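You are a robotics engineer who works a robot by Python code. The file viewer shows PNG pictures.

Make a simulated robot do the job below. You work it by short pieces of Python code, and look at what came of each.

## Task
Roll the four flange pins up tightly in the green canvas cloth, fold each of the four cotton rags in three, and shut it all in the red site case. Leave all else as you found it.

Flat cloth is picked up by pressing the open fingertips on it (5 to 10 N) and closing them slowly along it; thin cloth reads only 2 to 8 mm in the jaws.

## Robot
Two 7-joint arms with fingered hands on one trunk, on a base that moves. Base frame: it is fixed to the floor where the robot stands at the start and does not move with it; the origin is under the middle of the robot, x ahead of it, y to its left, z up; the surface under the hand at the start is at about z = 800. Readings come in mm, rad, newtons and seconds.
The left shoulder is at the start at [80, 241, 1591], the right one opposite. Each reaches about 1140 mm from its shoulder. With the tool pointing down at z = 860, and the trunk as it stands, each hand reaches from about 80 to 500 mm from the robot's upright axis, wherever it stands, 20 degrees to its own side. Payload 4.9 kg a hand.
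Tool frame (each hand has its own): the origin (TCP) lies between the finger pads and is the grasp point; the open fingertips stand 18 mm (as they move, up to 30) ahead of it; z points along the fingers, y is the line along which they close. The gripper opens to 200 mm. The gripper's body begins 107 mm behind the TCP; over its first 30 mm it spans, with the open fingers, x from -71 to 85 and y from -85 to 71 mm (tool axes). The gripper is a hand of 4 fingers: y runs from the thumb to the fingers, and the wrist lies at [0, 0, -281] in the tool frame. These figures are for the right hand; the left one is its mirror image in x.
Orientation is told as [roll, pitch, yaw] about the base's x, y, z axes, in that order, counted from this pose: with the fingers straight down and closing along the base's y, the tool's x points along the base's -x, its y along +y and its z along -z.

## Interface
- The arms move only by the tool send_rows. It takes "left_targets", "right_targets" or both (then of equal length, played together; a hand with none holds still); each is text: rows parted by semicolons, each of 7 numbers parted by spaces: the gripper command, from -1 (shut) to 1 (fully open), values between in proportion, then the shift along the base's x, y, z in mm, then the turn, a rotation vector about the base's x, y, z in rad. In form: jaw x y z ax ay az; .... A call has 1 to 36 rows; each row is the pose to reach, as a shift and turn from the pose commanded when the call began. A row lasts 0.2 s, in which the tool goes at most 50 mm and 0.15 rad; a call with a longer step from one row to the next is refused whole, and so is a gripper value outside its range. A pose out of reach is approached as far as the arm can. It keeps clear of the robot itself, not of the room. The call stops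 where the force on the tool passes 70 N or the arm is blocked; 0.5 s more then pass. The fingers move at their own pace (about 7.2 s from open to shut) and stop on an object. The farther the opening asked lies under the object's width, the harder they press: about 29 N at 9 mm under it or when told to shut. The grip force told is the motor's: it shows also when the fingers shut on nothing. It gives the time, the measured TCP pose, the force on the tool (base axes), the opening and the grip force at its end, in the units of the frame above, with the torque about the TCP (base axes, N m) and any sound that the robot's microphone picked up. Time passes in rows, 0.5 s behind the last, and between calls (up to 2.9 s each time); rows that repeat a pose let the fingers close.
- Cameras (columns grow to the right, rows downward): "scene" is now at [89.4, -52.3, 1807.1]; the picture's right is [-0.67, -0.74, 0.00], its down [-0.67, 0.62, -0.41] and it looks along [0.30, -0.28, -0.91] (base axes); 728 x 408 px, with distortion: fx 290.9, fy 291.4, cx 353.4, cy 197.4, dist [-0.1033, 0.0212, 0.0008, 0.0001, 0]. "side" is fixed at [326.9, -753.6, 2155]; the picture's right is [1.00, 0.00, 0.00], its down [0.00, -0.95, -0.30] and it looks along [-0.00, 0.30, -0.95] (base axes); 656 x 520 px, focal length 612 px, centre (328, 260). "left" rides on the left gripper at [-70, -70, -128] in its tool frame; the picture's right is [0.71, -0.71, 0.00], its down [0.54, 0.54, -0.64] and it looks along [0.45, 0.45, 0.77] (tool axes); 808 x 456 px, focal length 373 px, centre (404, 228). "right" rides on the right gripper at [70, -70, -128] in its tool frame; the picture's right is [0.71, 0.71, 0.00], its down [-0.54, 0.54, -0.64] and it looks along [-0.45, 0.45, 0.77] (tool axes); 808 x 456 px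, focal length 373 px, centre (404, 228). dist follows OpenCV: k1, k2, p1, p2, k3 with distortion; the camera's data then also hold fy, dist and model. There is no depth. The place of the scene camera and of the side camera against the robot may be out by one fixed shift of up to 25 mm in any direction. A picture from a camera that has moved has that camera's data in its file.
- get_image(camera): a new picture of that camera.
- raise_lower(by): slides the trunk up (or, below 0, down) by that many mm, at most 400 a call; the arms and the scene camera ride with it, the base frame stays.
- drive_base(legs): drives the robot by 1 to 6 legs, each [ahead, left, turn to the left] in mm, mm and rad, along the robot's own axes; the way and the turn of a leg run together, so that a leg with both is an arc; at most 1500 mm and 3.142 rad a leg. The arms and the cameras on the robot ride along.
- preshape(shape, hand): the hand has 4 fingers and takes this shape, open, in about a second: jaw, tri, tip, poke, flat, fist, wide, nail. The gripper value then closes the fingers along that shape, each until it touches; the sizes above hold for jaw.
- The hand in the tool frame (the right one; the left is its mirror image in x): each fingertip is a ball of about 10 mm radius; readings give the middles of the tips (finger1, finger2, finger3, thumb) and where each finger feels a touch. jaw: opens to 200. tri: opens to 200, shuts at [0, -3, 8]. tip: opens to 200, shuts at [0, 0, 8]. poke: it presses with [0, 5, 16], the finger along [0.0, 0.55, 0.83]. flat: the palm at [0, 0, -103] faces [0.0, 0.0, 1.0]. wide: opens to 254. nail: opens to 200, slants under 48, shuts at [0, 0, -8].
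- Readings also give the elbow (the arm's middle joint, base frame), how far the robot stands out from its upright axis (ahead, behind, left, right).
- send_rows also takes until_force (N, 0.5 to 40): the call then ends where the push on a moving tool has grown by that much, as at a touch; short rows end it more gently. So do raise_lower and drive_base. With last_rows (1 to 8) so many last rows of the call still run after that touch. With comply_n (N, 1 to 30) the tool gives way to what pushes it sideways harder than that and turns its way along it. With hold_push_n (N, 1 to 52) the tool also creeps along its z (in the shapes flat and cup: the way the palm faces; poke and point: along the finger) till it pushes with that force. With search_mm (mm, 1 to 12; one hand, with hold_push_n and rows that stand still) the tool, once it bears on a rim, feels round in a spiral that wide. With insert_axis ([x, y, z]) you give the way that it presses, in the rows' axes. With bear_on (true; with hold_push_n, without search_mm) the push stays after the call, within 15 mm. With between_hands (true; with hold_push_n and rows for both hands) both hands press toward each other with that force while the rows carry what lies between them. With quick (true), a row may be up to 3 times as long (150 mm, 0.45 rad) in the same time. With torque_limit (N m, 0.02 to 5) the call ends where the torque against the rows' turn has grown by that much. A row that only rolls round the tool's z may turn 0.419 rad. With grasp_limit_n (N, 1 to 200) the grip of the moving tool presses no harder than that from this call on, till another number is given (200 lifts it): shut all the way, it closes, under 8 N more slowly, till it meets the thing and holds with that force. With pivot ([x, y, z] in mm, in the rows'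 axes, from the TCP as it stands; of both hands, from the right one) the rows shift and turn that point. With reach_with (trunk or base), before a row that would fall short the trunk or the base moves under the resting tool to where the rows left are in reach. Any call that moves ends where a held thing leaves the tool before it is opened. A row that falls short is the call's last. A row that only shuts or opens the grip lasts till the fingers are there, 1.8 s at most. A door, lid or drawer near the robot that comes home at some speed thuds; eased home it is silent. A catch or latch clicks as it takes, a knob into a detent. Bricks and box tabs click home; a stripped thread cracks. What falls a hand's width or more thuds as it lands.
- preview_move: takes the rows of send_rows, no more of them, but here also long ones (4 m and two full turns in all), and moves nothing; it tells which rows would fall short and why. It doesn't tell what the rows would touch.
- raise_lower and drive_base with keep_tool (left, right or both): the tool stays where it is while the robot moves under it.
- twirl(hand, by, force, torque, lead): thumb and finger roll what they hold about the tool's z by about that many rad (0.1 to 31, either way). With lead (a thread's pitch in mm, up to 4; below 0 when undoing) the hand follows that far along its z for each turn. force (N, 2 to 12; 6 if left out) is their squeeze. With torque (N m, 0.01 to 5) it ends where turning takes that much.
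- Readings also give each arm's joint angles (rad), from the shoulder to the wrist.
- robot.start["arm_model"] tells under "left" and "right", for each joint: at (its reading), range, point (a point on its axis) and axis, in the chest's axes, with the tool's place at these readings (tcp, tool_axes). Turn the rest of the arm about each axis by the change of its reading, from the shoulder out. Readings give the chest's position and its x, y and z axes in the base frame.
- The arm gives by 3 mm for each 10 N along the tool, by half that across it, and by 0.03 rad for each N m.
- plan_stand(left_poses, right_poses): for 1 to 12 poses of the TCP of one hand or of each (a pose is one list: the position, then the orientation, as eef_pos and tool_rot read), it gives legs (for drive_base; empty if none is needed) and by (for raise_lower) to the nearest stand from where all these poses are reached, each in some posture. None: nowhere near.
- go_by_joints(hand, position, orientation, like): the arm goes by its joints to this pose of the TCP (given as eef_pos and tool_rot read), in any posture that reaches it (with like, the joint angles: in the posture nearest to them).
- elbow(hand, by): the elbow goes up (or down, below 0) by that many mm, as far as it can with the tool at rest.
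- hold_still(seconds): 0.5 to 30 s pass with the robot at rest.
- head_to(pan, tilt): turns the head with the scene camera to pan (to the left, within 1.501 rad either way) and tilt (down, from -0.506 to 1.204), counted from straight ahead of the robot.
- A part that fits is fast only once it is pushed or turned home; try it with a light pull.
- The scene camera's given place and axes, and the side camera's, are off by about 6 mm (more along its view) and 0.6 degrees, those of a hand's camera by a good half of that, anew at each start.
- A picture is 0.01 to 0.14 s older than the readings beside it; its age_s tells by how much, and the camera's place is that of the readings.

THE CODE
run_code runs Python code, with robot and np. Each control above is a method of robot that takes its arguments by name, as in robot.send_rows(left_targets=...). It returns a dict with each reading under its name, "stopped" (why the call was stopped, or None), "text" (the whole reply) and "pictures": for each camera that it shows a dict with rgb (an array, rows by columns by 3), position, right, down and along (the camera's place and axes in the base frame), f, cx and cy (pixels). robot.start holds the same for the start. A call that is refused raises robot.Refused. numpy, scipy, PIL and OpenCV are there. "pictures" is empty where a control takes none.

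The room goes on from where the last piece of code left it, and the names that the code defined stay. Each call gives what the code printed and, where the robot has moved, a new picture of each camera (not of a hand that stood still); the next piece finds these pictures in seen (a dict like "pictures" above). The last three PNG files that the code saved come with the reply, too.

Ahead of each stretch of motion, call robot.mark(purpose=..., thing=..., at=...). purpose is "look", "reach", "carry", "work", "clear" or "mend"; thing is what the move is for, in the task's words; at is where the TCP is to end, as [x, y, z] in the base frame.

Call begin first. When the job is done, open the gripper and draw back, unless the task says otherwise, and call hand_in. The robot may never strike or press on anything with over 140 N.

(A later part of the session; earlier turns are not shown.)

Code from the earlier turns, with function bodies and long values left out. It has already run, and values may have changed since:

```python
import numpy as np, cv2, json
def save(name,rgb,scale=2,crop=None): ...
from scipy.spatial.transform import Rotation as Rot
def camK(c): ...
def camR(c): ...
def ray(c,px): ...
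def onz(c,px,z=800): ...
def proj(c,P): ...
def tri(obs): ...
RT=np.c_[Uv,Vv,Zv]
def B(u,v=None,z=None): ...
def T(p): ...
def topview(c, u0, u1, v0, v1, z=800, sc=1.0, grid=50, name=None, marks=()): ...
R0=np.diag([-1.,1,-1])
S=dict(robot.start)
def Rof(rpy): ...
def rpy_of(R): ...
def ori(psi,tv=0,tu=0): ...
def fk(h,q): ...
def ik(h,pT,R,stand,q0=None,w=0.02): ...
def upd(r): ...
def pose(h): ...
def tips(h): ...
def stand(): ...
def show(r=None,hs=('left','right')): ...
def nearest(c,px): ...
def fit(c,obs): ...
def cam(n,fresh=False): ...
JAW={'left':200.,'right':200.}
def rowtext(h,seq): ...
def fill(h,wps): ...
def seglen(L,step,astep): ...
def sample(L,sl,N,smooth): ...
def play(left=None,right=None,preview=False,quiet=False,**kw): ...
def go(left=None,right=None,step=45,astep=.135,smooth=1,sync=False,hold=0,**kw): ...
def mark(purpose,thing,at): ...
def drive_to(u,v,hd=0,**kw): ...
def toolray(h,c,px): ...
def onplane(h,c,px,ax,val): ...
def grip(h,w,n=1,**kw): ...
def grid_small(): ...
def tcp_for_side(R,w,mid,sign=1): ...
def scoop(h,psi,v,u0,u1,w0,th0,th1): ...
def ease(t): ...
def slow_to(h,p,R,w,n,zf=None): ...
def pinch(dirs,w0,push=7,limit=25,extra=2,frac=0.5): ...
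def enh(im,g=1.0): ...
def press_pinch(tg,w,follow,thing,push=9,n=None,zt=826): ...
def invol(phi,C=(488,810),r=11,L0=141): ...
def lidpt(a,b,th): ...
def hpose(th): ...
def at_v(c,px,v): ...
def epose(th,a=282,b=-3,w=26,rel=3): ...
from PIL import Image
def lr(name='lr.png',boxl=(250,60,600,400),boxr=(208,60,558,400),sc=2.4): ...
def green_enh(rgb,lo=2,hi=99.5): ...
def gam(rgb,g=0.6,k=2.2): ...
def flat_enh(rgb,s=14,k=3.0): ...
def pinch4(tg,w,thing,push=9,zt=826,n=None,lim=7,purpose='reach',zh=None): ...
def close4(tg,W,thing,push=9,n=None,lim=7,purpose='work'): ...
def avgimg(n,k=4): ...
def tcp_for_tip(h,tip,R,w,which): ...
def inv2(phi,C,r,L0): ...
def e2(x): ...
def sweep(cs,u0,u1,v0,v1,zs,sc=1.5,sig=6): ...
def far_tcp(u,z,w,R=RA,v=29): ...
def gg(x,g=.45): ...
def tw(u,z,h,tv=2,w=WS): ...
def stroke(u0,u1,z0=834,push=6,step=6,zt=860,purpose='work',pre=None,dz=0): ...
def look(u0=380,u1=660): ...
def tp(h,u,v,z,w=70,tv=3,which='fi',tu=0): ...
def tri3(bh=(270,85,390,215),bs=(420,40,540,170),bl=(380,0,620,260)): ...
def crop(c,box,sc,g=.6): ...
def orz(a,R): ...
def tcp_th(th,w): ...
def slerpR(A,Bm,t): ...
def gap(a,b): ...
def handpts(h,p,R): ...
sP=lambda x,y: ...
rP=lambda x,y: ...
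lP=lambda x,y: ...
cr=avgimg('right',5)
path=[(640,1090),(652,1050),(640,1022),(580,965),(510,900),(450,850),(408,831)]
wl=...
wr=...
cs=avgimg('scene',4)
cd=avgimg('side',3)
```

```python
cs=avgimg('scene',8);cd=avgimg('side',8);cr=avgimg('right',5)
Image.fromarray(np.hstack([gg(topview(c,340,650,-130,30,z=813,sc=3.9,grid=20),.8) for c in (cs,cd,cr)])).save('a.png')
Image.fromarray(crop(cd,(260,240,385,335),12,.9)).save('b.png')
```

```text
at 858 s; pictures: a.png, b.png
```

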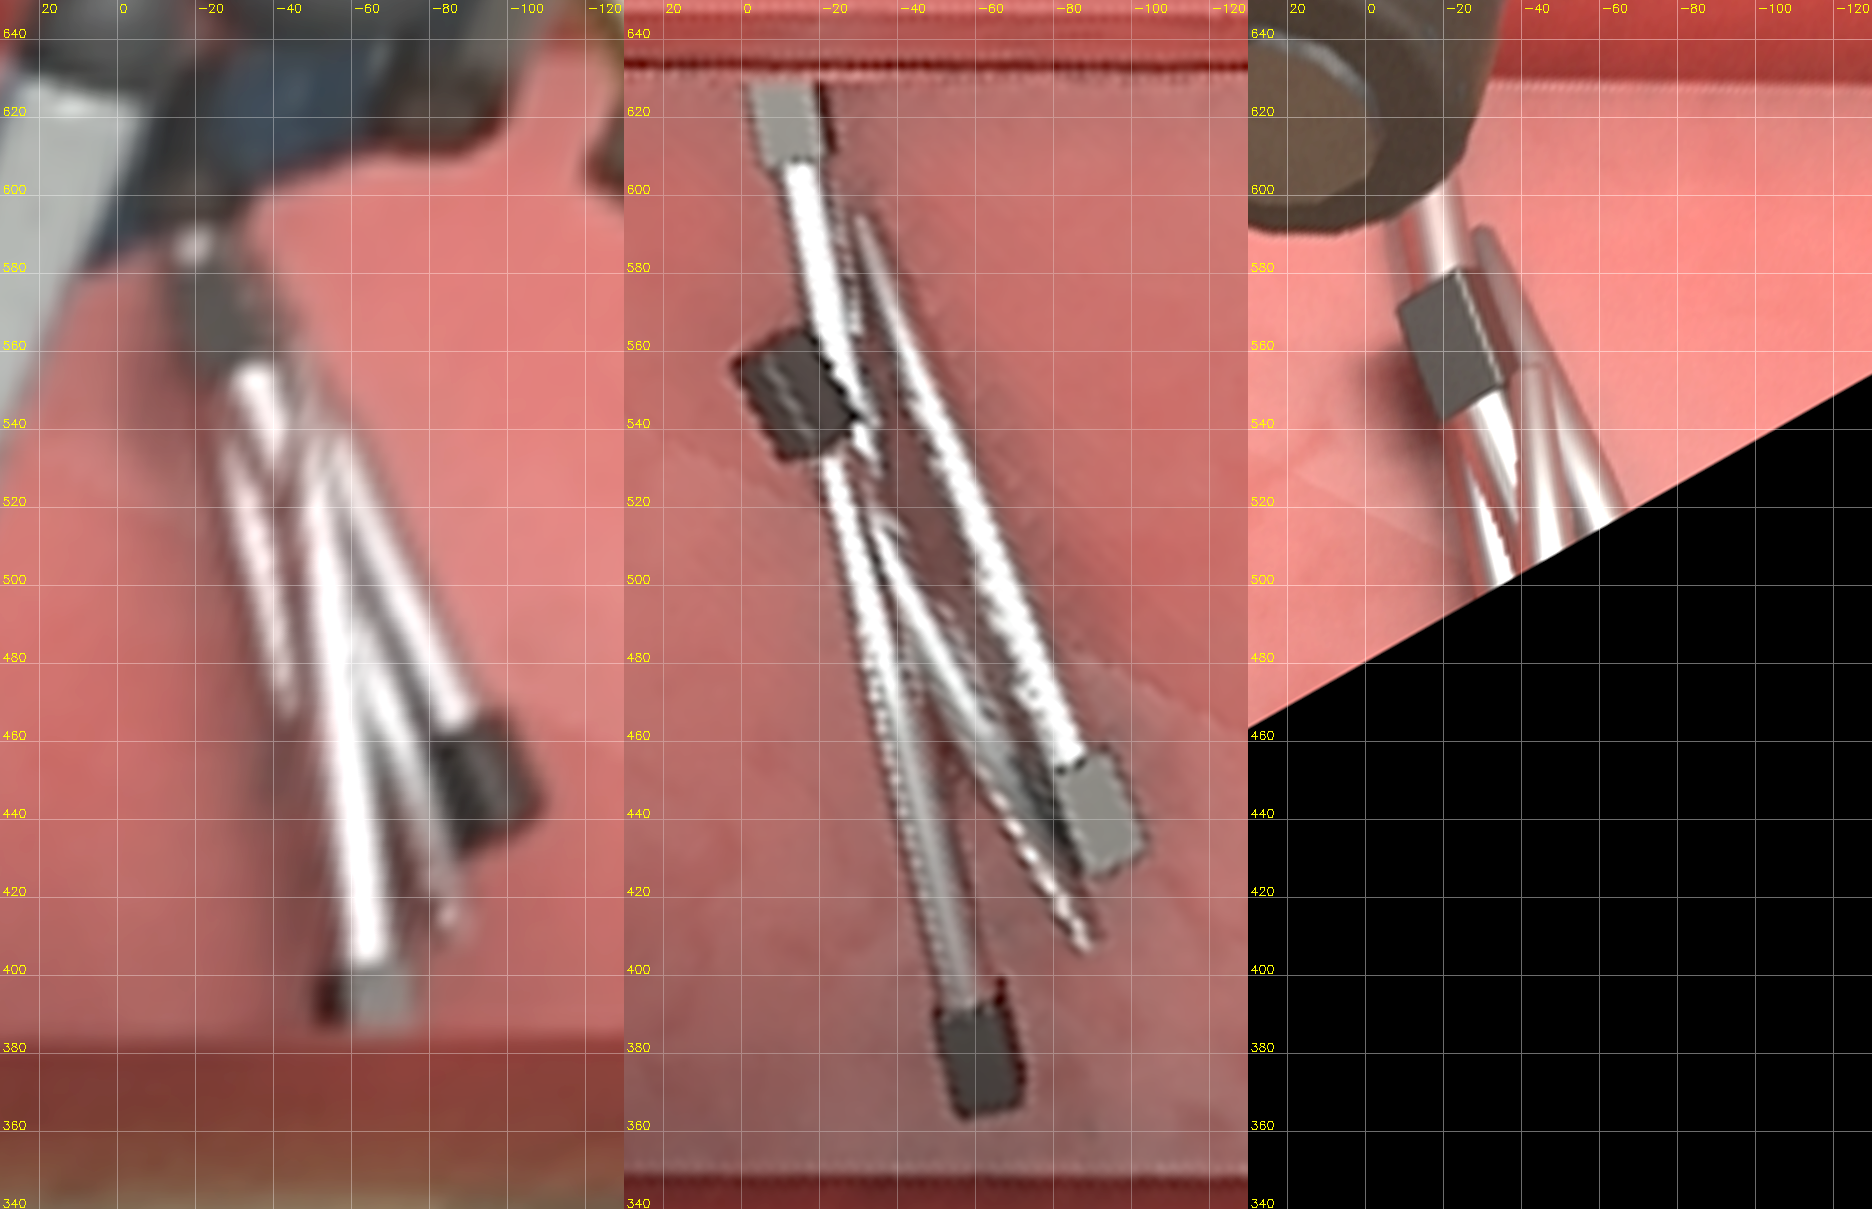

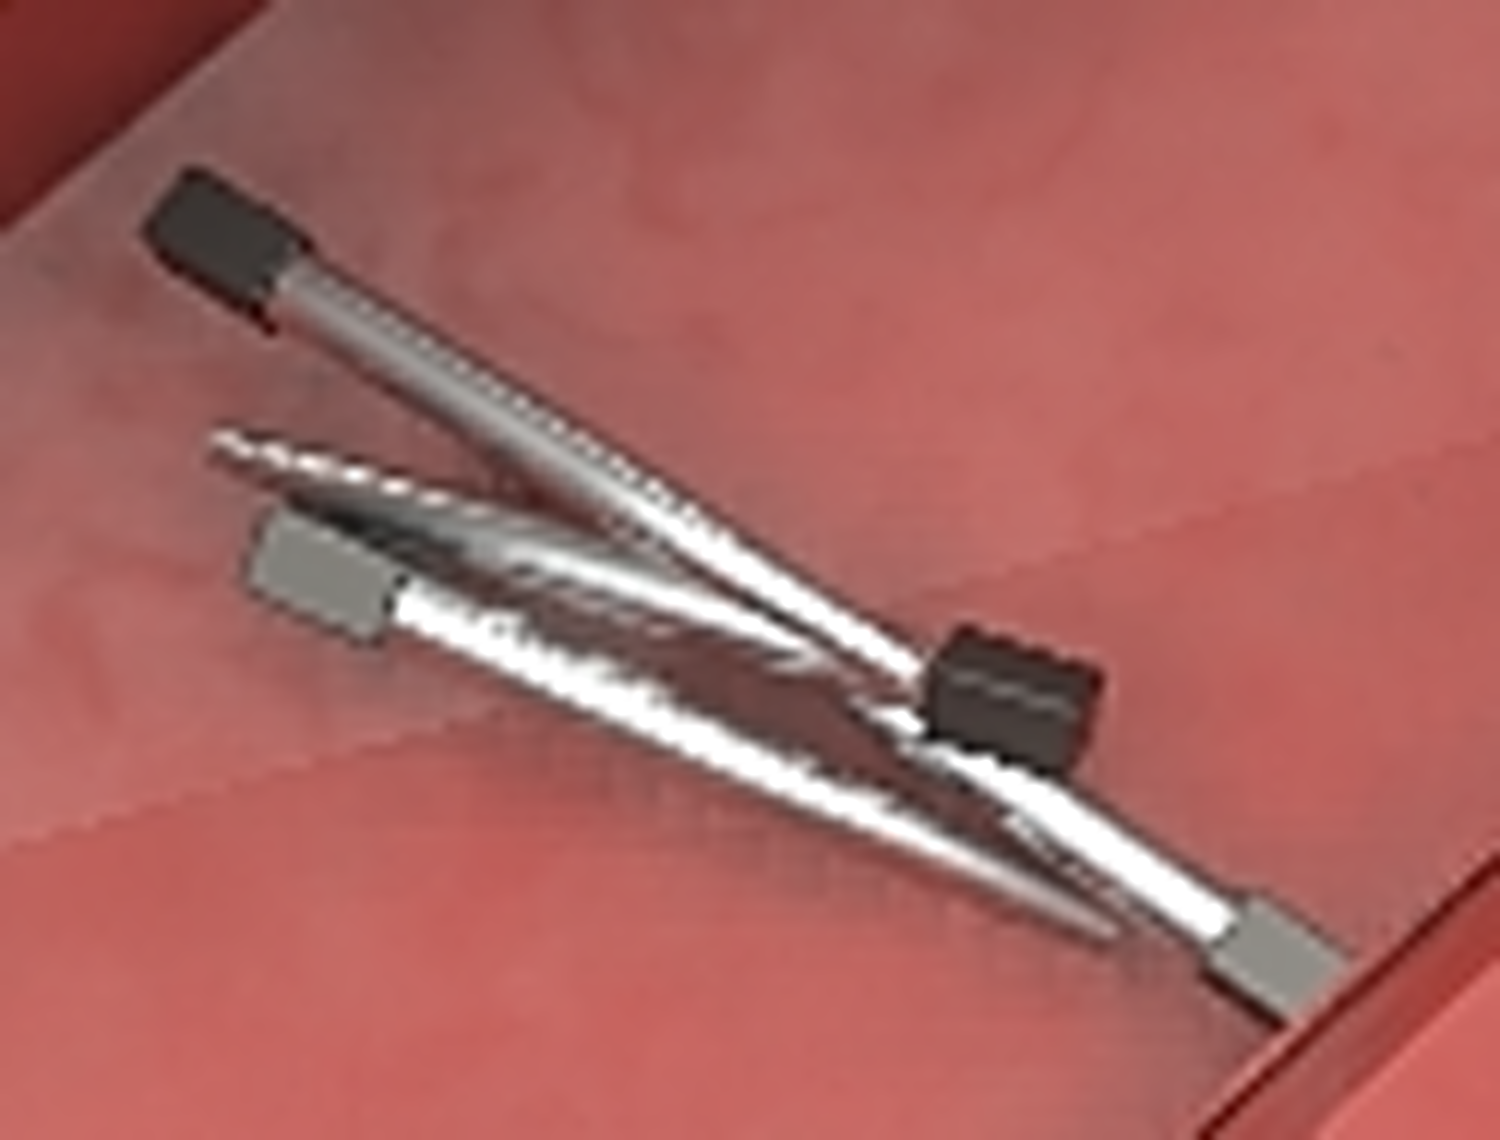

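```python
cr_a=cr
mark('reach','flange pin',(478,-52,915))
upd(robot.preshape(shape='jaw',hand='right'));JAW['right']=200
print(S['right_opening'] if 'right_opening' in S else [k for k in S if 'right' in k])
n=22;p0=T(pose('right')[0]);seq=[]
for i in range(1,n+1):
    t=i/n;s=t*t*(3-2*t)
    seq.append((np.array([p0[0]+(478-p0[0])*s,p0[1]+(-52-p0[1])*min(1,s*1.15),p0[2]+(915-p0[2])*max(0,(s-.15)/.85)**1.5]),ori(-15-22*s),max(60,200-6.4*i)))
play(right=seq)
cr=avgimg('right',4);Image.fromarray(crop(cr,(200,0,620,340),3.5,.8)).save('b.png')
```

```text
['right_eef_pos', 'right_tool_rot', 'right_force', 'right_wrist_torque', 'right_width', 'right_grasp_force', 'right_shape', 'right_fingertips', 'right_joint angles', 'right_elbow', "right joints allow a turn about the tool's z of", 'right_mean force', 'right_touch', 'stopped in row 5 (right hand)', 'stopped in row 6 (right hand)', 'stopped in row 10 (right hand)']
  > right joints allow a turn about the tool's z of: [3.665, -2.967]
right T [477.8 -52.8 914.5] psi,tv,tu [-36.9  -0.1  -0.1] F [ 0.4  0.1 -1.5] w 64.3 g 2.3 q [1.28, 1.48, -2.09, 2.0, 1.25, -1.14, -0.12]
t 863.6 stand [ -49.8  367.9   -0.5 1440.4]
at 864 s; pictures: scene, right, side, b.png
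```

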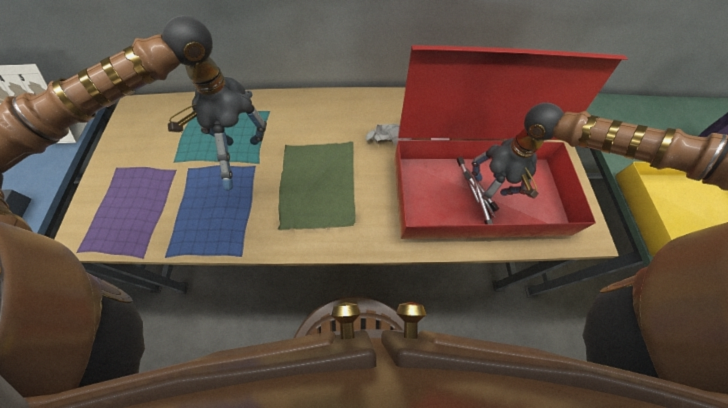

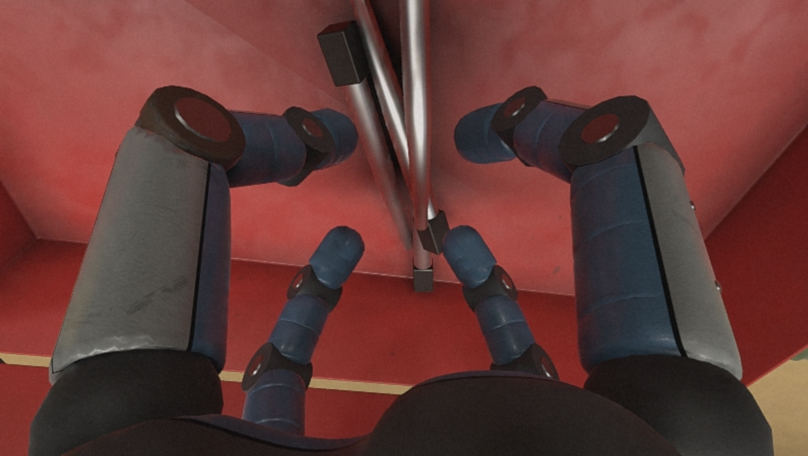

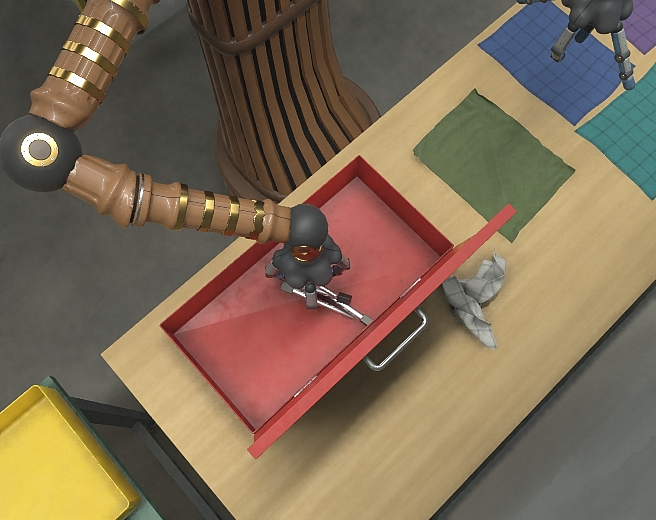

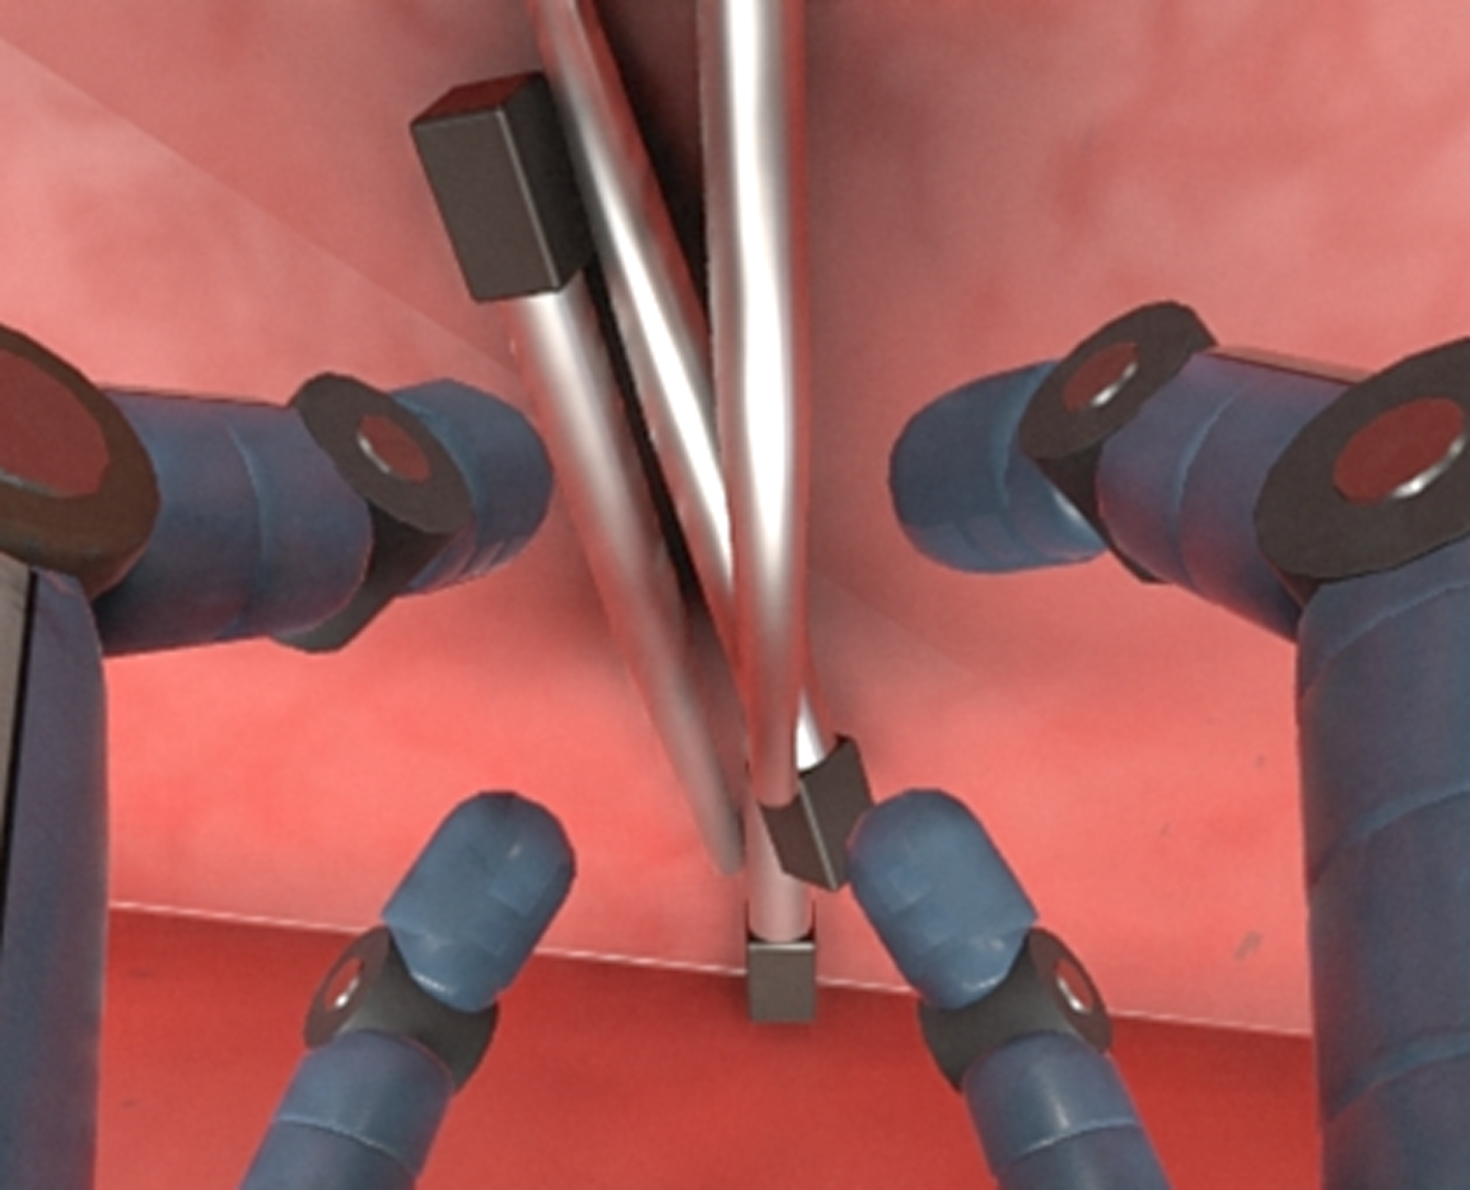

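```python
q=lambda x,y:(200+x/3.5-.36,y/3.5-.36)
pa=lambda u,v:proj(cr_a,B(np.array([[u,v,813.]])))[0]
sd=lambda x,y:(260+x/12-.46,240+y/12-.46)
for nm,o in (('Atip',[(cr,q(778,803)),(cr_a,pa(556,-42))]),('Bridge_near',[(cr,q(797,775)),(cr_a,pa(551,-35))]),('Bridge_far',[(cr,q(838,888)),(cr_a,pa(581,-24))]),('Dtip',[(cr,q(733,872)),(cr_a,pa(591,-30)),(cd,sd(1115,935))]),('Dtip2',[(cr,q(733,872)),(cr_a,pa(591,-30))]),('Dheadend',[(cr,q(480,100)),(cd,sd(255,540))])):
    p,e=tri(o);print(nm,T(p).round(1),e)
# pin A axis as intersection of two planes
def plane(c,a,b):
    n=np.cross(ray(c,a),ray(c,b));return n/np.linalg.norm(n),np.array(c['position'])
def line2(P1,P2,us):
    out=[]
    for u in us:
        A=np.array([T(P1[0]),T(P2[0]),[1,0,0]]);b=[P1[0]@P1[1],P2[0]@P2[1],u];out.append(np.linalg.solve(A,b))
    return np.round(out,1)
print('A',line2(plane(cr,q(752,0),q(778,803)),plane(cd,sd(225,240),sd(915,675)),[380,440,470,500,550]))
print('B',line2(plane(cr,q(560,0),q(815,815)),plane(cd,sd(215,440),sd(1015,700)),[410,440,470,500,560]))
print('D',line2(plane(cr,q(510,190),q(733,872)),plane(cd,sd(320,575),sd(1115,935)),[440,470,500,590]))
```

```text
Atip [540.6 -30.9 846.4] [1.7, 1.7]
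Bridge_near [539.8 -27.1 838.3] [1.4, 1.4]
Bridge_far [563.7 -14.5 845. ] [1.1, 1.1]
Dtip [594.1 -31.1 810.6] [1.5, 1.4, 1.1]
Dtip2 [593.8 -31.7 810.7] [1.4, 1.4]
Dheadend [430.3 -96.9 821.7] [1.2, 1.2]
A [[380.  -63.3 823.9]
 [440.  -51.6 837.5]
 [470.  -45.8 844.2]
 [500.  -39.9 851. ]
 [550.  -30.2 862.4]]
B [[410.  -88.4 814.8]
 [440.  -74.  821.3]
 [470.  -59.7 827.9]
 [500.  -45.3 834.4]
 [560.  -16.6 847.4]]
D [[440.  -93.5 815.7]
 [470.  -81.4 815.8]
 [500.  -69.3 815.9]
 [590.  -33.1 816.1]]
at 864 s; pictures: none, as the robot has not moved
```

```python
def pinR(head,slope=0):
    "hand for a rod of that heading (deg from +u to +v), rising by slope (deg) along the heading"
    return orz(head,ori(-45,-slope))
RA=pinR(11,11);pA=np.array([468,-45.5,835.]);tA=pA-8*T(RA[:,2])
mark('reach','flange pin',tA)
go(right=[(tA-22*T(RA[:,2]),RA,46)],step=25,quiet=True)
go(right=[(tA,RA,46)],step=8,smooth=0,until_force=7)
mark('work','flange pin',tA)
grip('right',0,2,grasp_limit_n=18)
print(S['right_fingertips'],S.get('right_touch'))
cr=cam('right',True);Image.fromarray(crop(cr,(200,0,620,340),3,.8)).save('b.png')
```

```text
> right_touch: [-, -, -, [3.7, -33.9, 18.8]]
  > right joints allow a turn about the tool's z of: [3.84, -3.316]
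right T [466.5 -47.4 844.8] psi,tv,tu [-33.9 -10.7   2. ] F [-0.7  0.7  2.2] w 46.8 g 0.0 q [1.39, 1.36, -2.22, 2.02, 0.91, -0.96, -0.08]
t 866.3 stand [ -49.8  367.9   -0.5 1442.1]
  > left_mean force: [-1.89, 0.86, -0.69]
  > right_mean force: [-2.13, 0.98, 4.83]
  > right_touch: [[13.9, 0.5, 11.5], [-1.6, 15.8, 12.9], [-8.3, 0.6, 12.0], [3.9, -10.4, 8.4]]
  > right joints allow a turn about the tool's z of: [3.84, -3.316]
right T [466.7 -47.7 844.1] psi,tv,tu [-33.9 -10.7   2.3] F [-1.7 -0.6  3. ] w 21.4 g 17.9 q [1.39, 1.36, -2.22, 2.01, 0.92, -0.96, -0.09]
t 868.8 stand [ -49.7  367.8   -0.5 1441.9]
[[17.8, 3.6, 4.7], [3.8, 19.4, 4.2], [-12.2, -2.9, 4.5], [-0.6, -14.7, 5.9]] [[13.9, 0.5, 11.5], [-1.6, 15.8, 12.9], [-8.3, 0.6, 12.0], [3.9, -10.4, 8.4]]
at 869 s; pictures: scene, right, side, b.png
```

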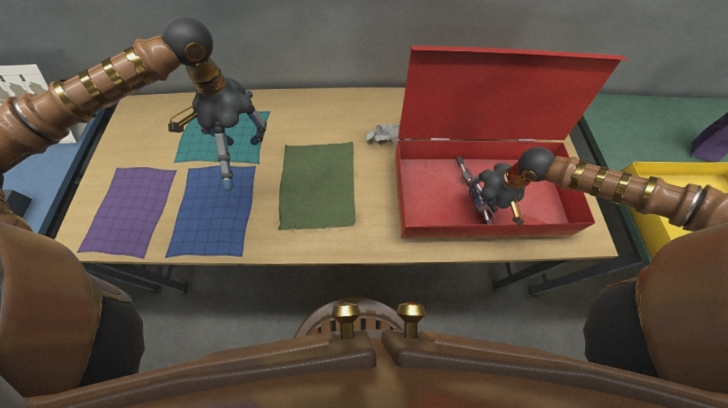

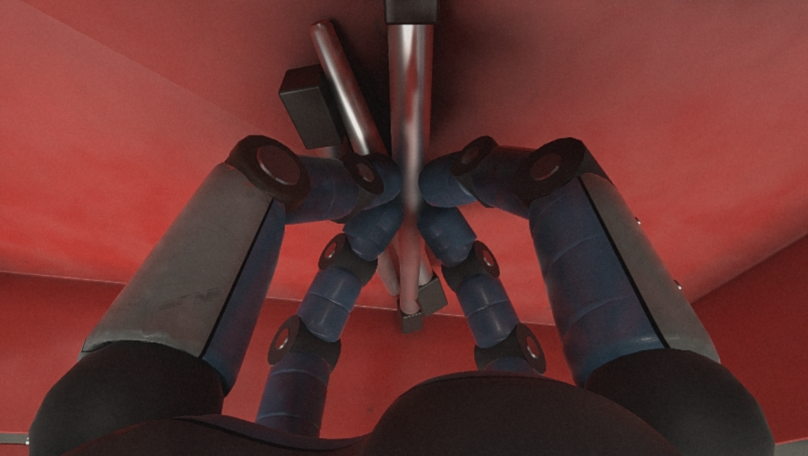

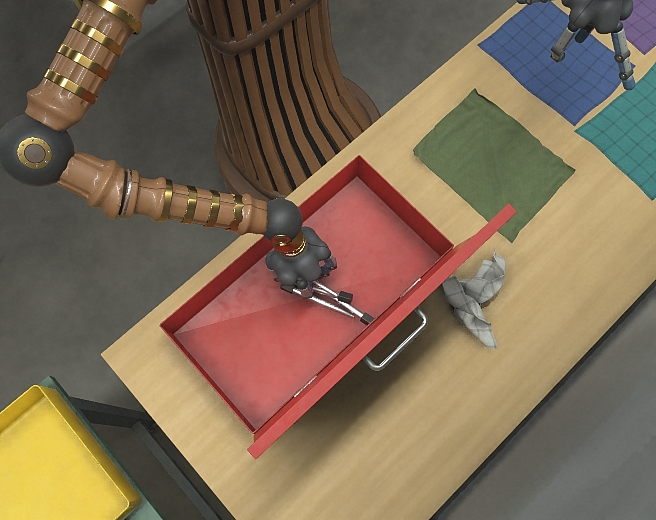

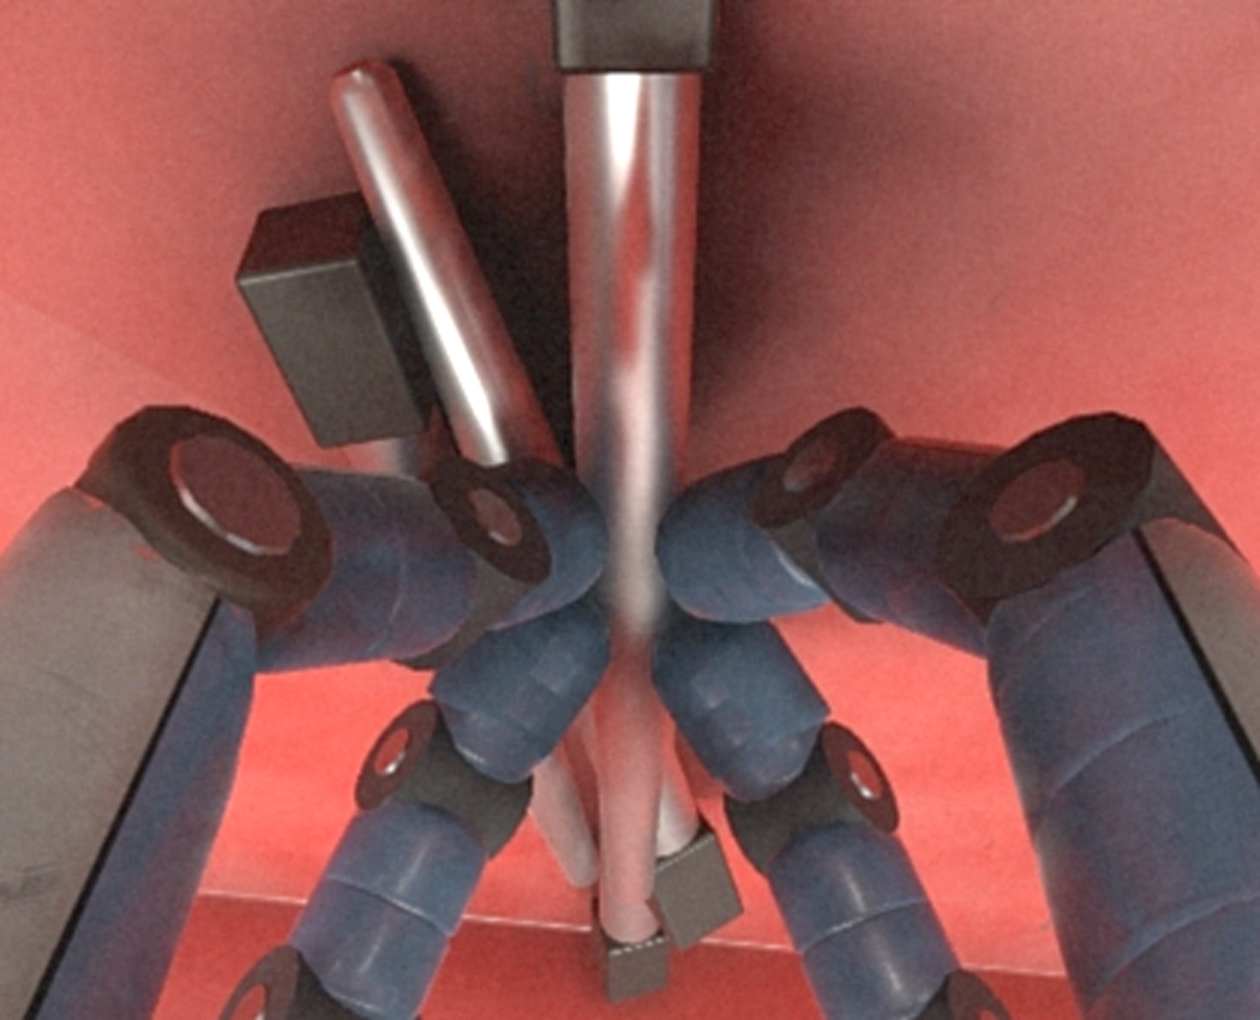

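```python
p,R=pose('right');ax=T(p+R@np.array([1.7,1.7,17.]));print(ax)
def pinR(head,slope=0,roll=0):
    return orz(head,RT@(Rot.from_euler('y',-slope,degrees=True)*Rot.from_euler('x',roll,degrees=True)*Rot.from_euler('z',-45,degrees=True)).as_matrix()@R0)
RA=pinR(11,10,-20);mid=ax+np.array([-4,-.8,-.8])+[0,0,2.5];tA=mid-8*T(RA[:,2])
mark('mend','flange pin',tA)
grip('right',40,1,quiet=True)
go(right=[(tA,RA,40)],step=8,astep=.08,smooth=0)
grip('right',0,2,grasp_limit_n=18)
print(S['right_fingertips'])
cr=cam('right',True);Image.fromarray(crop(cr,(200,0,620,340),3,.8)).save('b.png')
```

```text
[469.4 -44.6 827.4]
  > right_touch: [-, -, -, [4.1, -32.0, 19.4]]
  > right joints allow a turn about the tool's z of: [3.665, -3.665]
right T [464.3 -42.3 836.5] psi,tv,tu [-37.9 -12.9 -18.5] F [-0.6  0.3  2.6] w 40.1 g 0.1 q [1.24, 1.27, -2.27, 2.07, 0.56, -1.35, 0.24]
t 872.1 stand [ -49.8  367.9   -0.5 1441.9]
  > left_mean force: [-0.99, 0.6, -0.07]
  > right_mean force: [-1.46, 0.5, 4.89]
  > right_touch: [[11.6, -1.4, 5.1], [-2.1, 10.5, 6.1], [-16.7, 0.4, 10.3], [4.6, -16.0, 9.7]]
  > right joints allow a turn about the tool's z of: [3.665, -3.665]
right T [464.8 -43.3 837.3] psi,tv,tu [-38.1 -13.  -18.8] F [ 0.4 -1.6  5.4] w 26.0 g 18.5 q [1.24, 1.27, -2.27, 2.07, 0.56, -1.36, 0.25]
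t 873.8 stand [ -49.7  367.8   -0.5 1441.9]
[[16.5, 3.7, 5.5], [2.1, 17.4, 5.7], [-18.9, -4.2, 5.7], [0.3, -19.8, 6.8]]
at 874 s; pictures: scene, right, side, b.png
```

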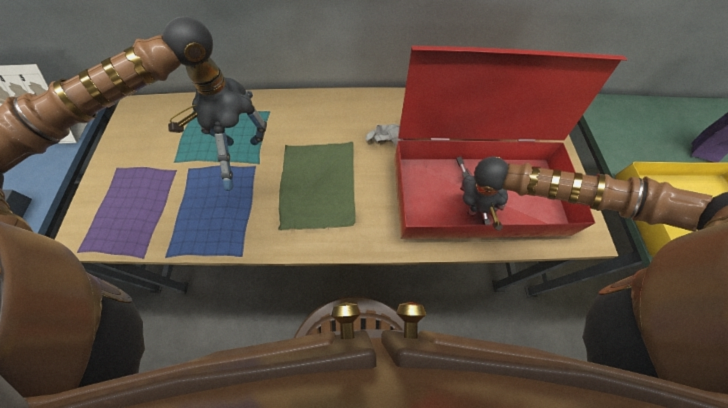

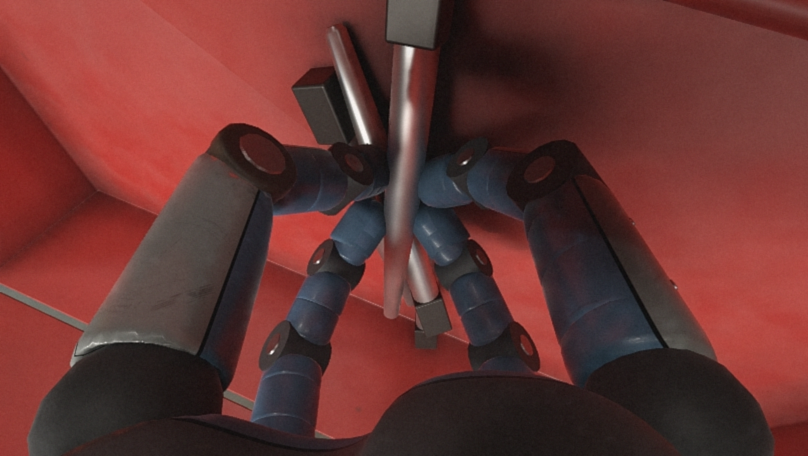

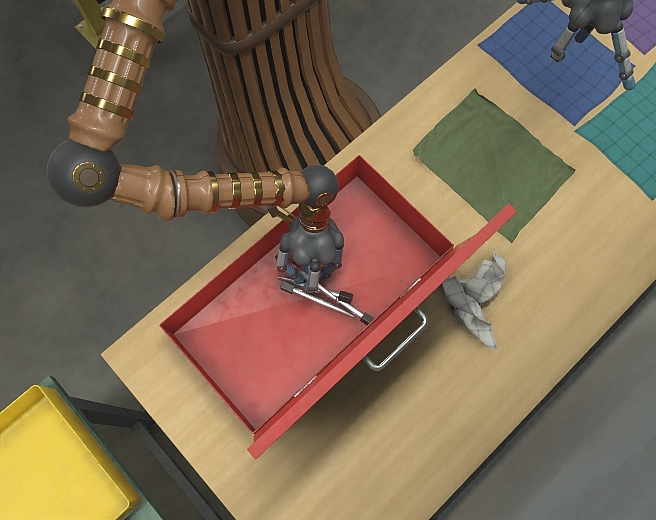

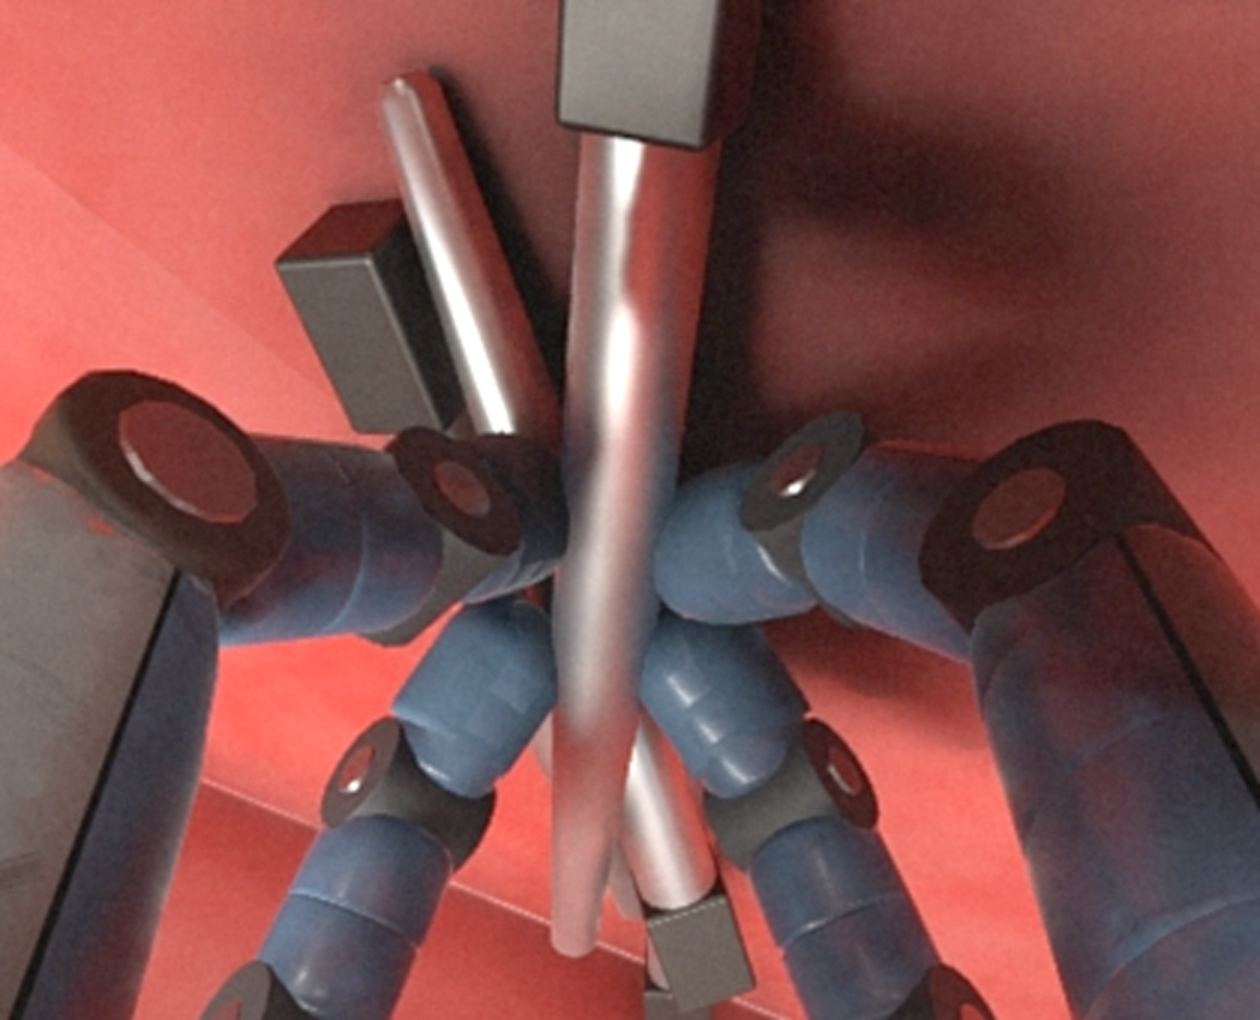

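```python
p=T(pose('right')[0])
mark('carry','flange pin',(610,490,830))
go(right=[(p+[2,2,22],RA,0)],step=8,quiet=True)
go(right=[((480,0,900),pinR(20,5,-14),0),((500,90,975),pinR(42,0,-8),0)],step=30)
print(S['right_fingertips'],S.get('right_touch'))
cr=cam('right',True);Image.fromarray(crop(cr,(200,0,620,340),3,.8)).save('b.png')
cs=avgimg('scene',4);cd=avgimg('side',6)
Image.fromarray(np.hstack([gg(topview(c,340,650,-150,50,z=813,sc=3.9,grid=20),.8) for c in (cs,cd)])).save('a.png')
```

```text
> right_touch: [[13.8, -2.0, 5.6], [-2.4, 11.9, 5.6], [-13.7, 2.3, 6.1], [3.5, -16.1, 6.4]]
  > right joints allow a turn about the tool's z of: [3.665, -2.967]
right T [500.7  90.2 974.7] psi,tv,tu [-3.3 -5.4 -6. ] F [-0.5  0.5 -4.9] w 25.4 g 18.0 q [1.0, 1.5, -2.0, 2.16, 1.13, -1.33, -0.26]
t 877.4 stand [ -49.8  367.9   -0.5 1441.2]
[[18.6, 2.6, 5.7], [2.1, 16.8, 5.7], [-18.7, -2.6, 6.0], [0.4, -20.7, 7.0]] [[13.8, -2.0, 5.6], [-2.4, 11.9, 5.6], [-13.7, 2.3, 6.1], [3.5, -16.1, 6.4]]
at 877 s; pictures: scene, right, side, b.png, a.png
```

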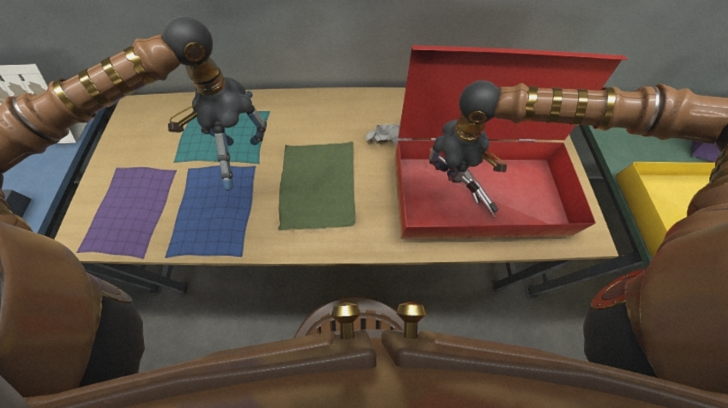

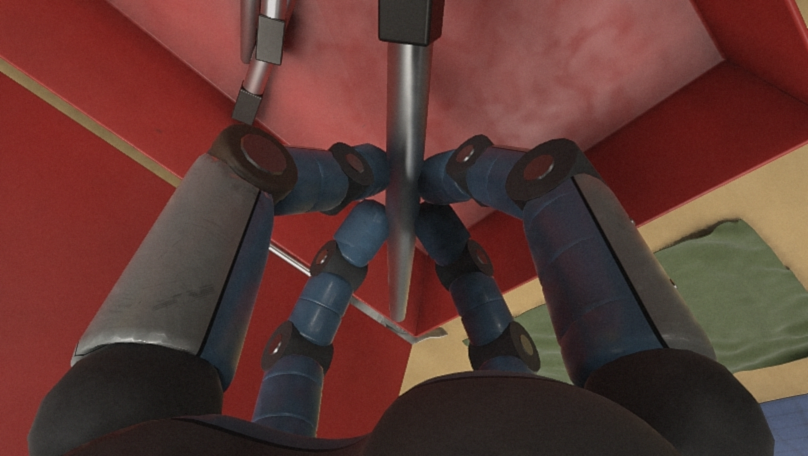

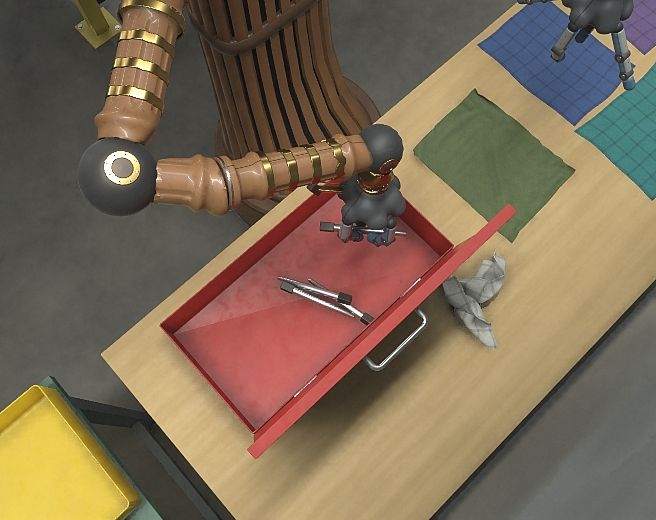

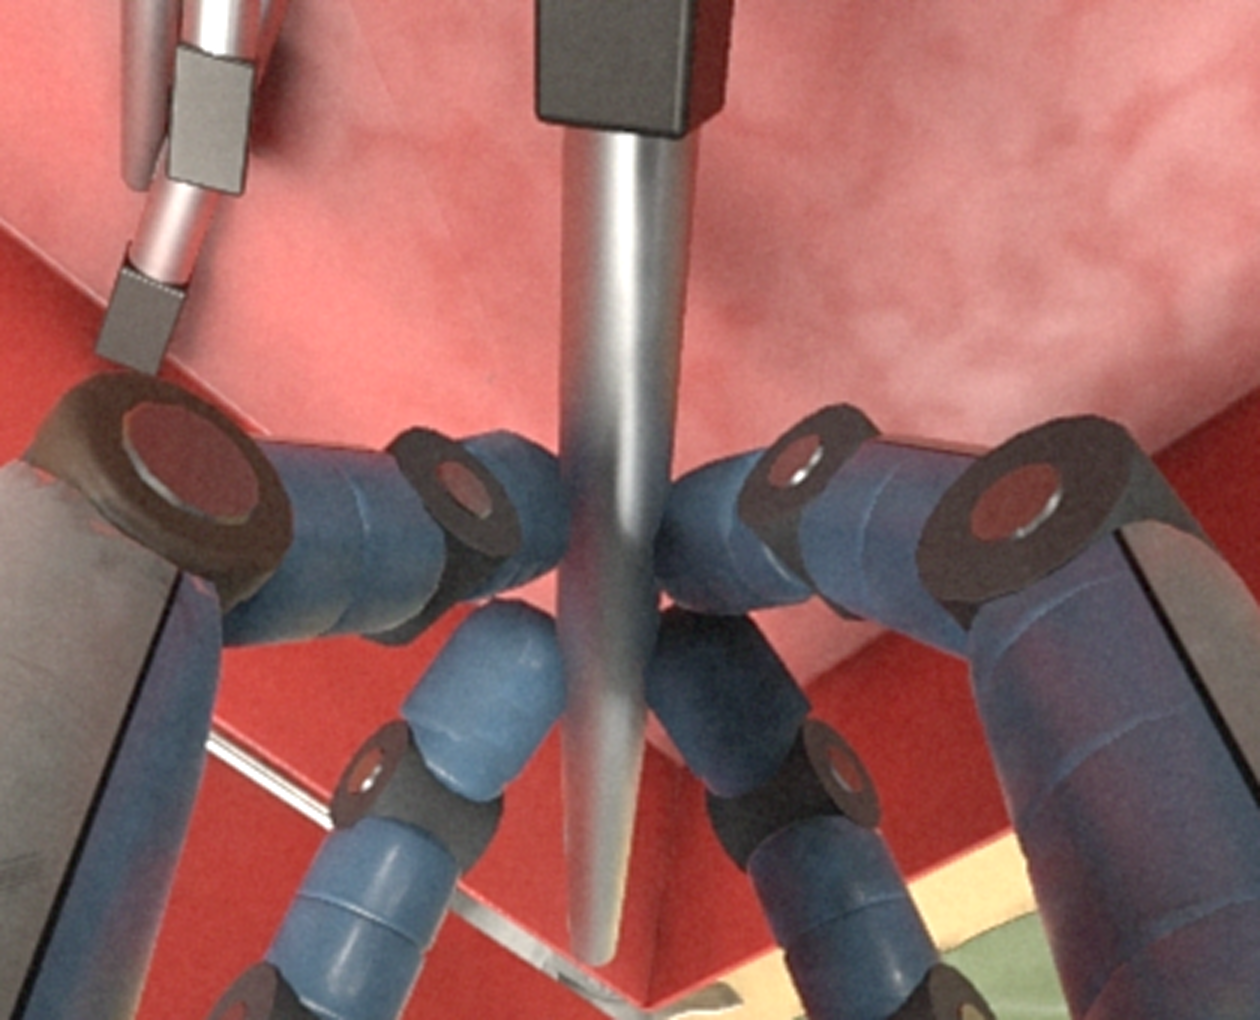

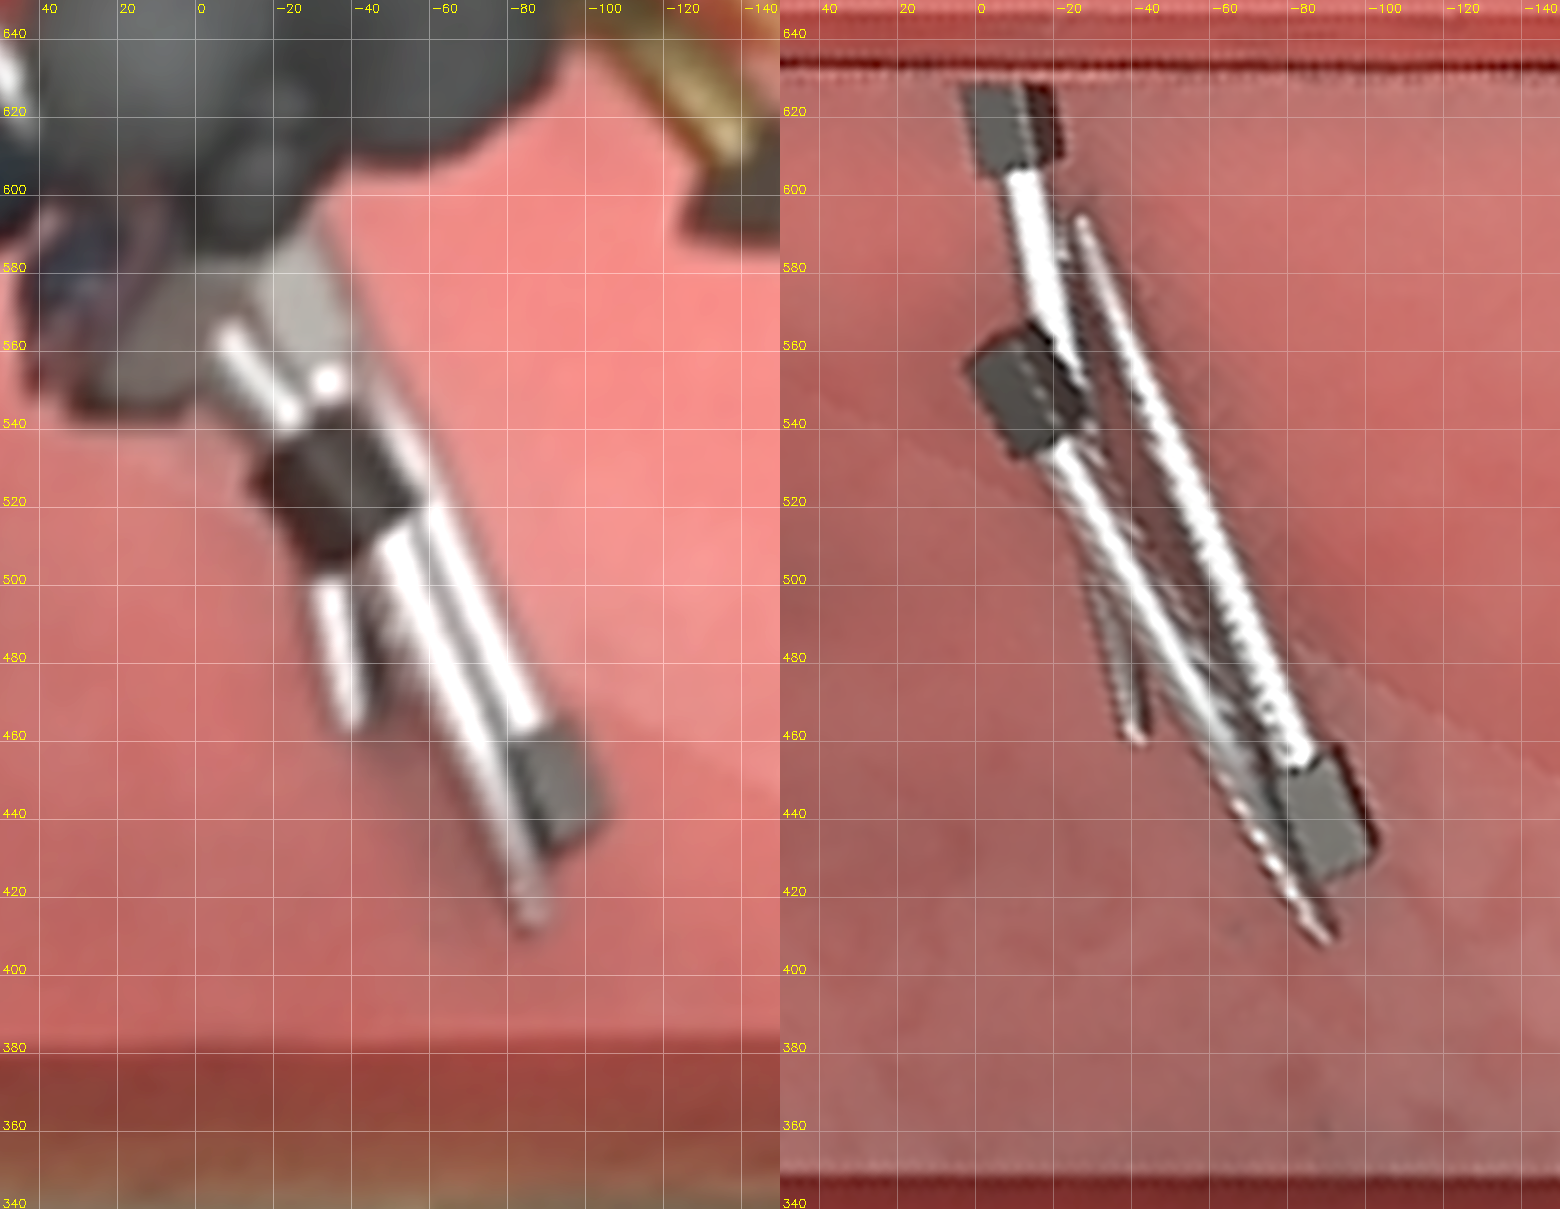

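```python
def ontool(c,px,z,h='right'):
    p,R=pose(h);o=R.T@(np.array(c['position'])-p);d=R.T@ray(c,px);return o+d*(z-o[2])/d[2]
q3=lambda x,y:(200+x/3-.33,y/3-.33)
al_=lambda P:np.array([(-P[0]+P[1])/2**.5,(P[0]+P[1])/2**.5])
for y,xl,xr in ((140,562,698),(300,561,688),(450,560,672),(600,556,660),(720,563,645),(850,566,627),(955,570,612)):
    a=al_(ontool(cr,q3(xl,y),6));b=al_(ontool(cr,q3(xr,y),6));print(y,((a+b)/2).round(1),round(b[1]-a[1],1))
print('head top',al_(ontool(cr,q3(540,120),-3)),al_(ontool(cr,q3(685,135),-3)))
```

```text
140 [-65.3   1.8] 15.1
300 [-47.2   1.3] 15.5
450 [-27.    0.3] 14.9
600 [-2.4 -0.9] 15.3
720 [21.3 -1.6] 13.2
850 [52.6 -3.2] 10.9
955 [83.4 -4.6] 8.3
head top [-69.5  -7.6] [-68.    7.4]
at 877 s; pictures: none, as the robot has not moved
```

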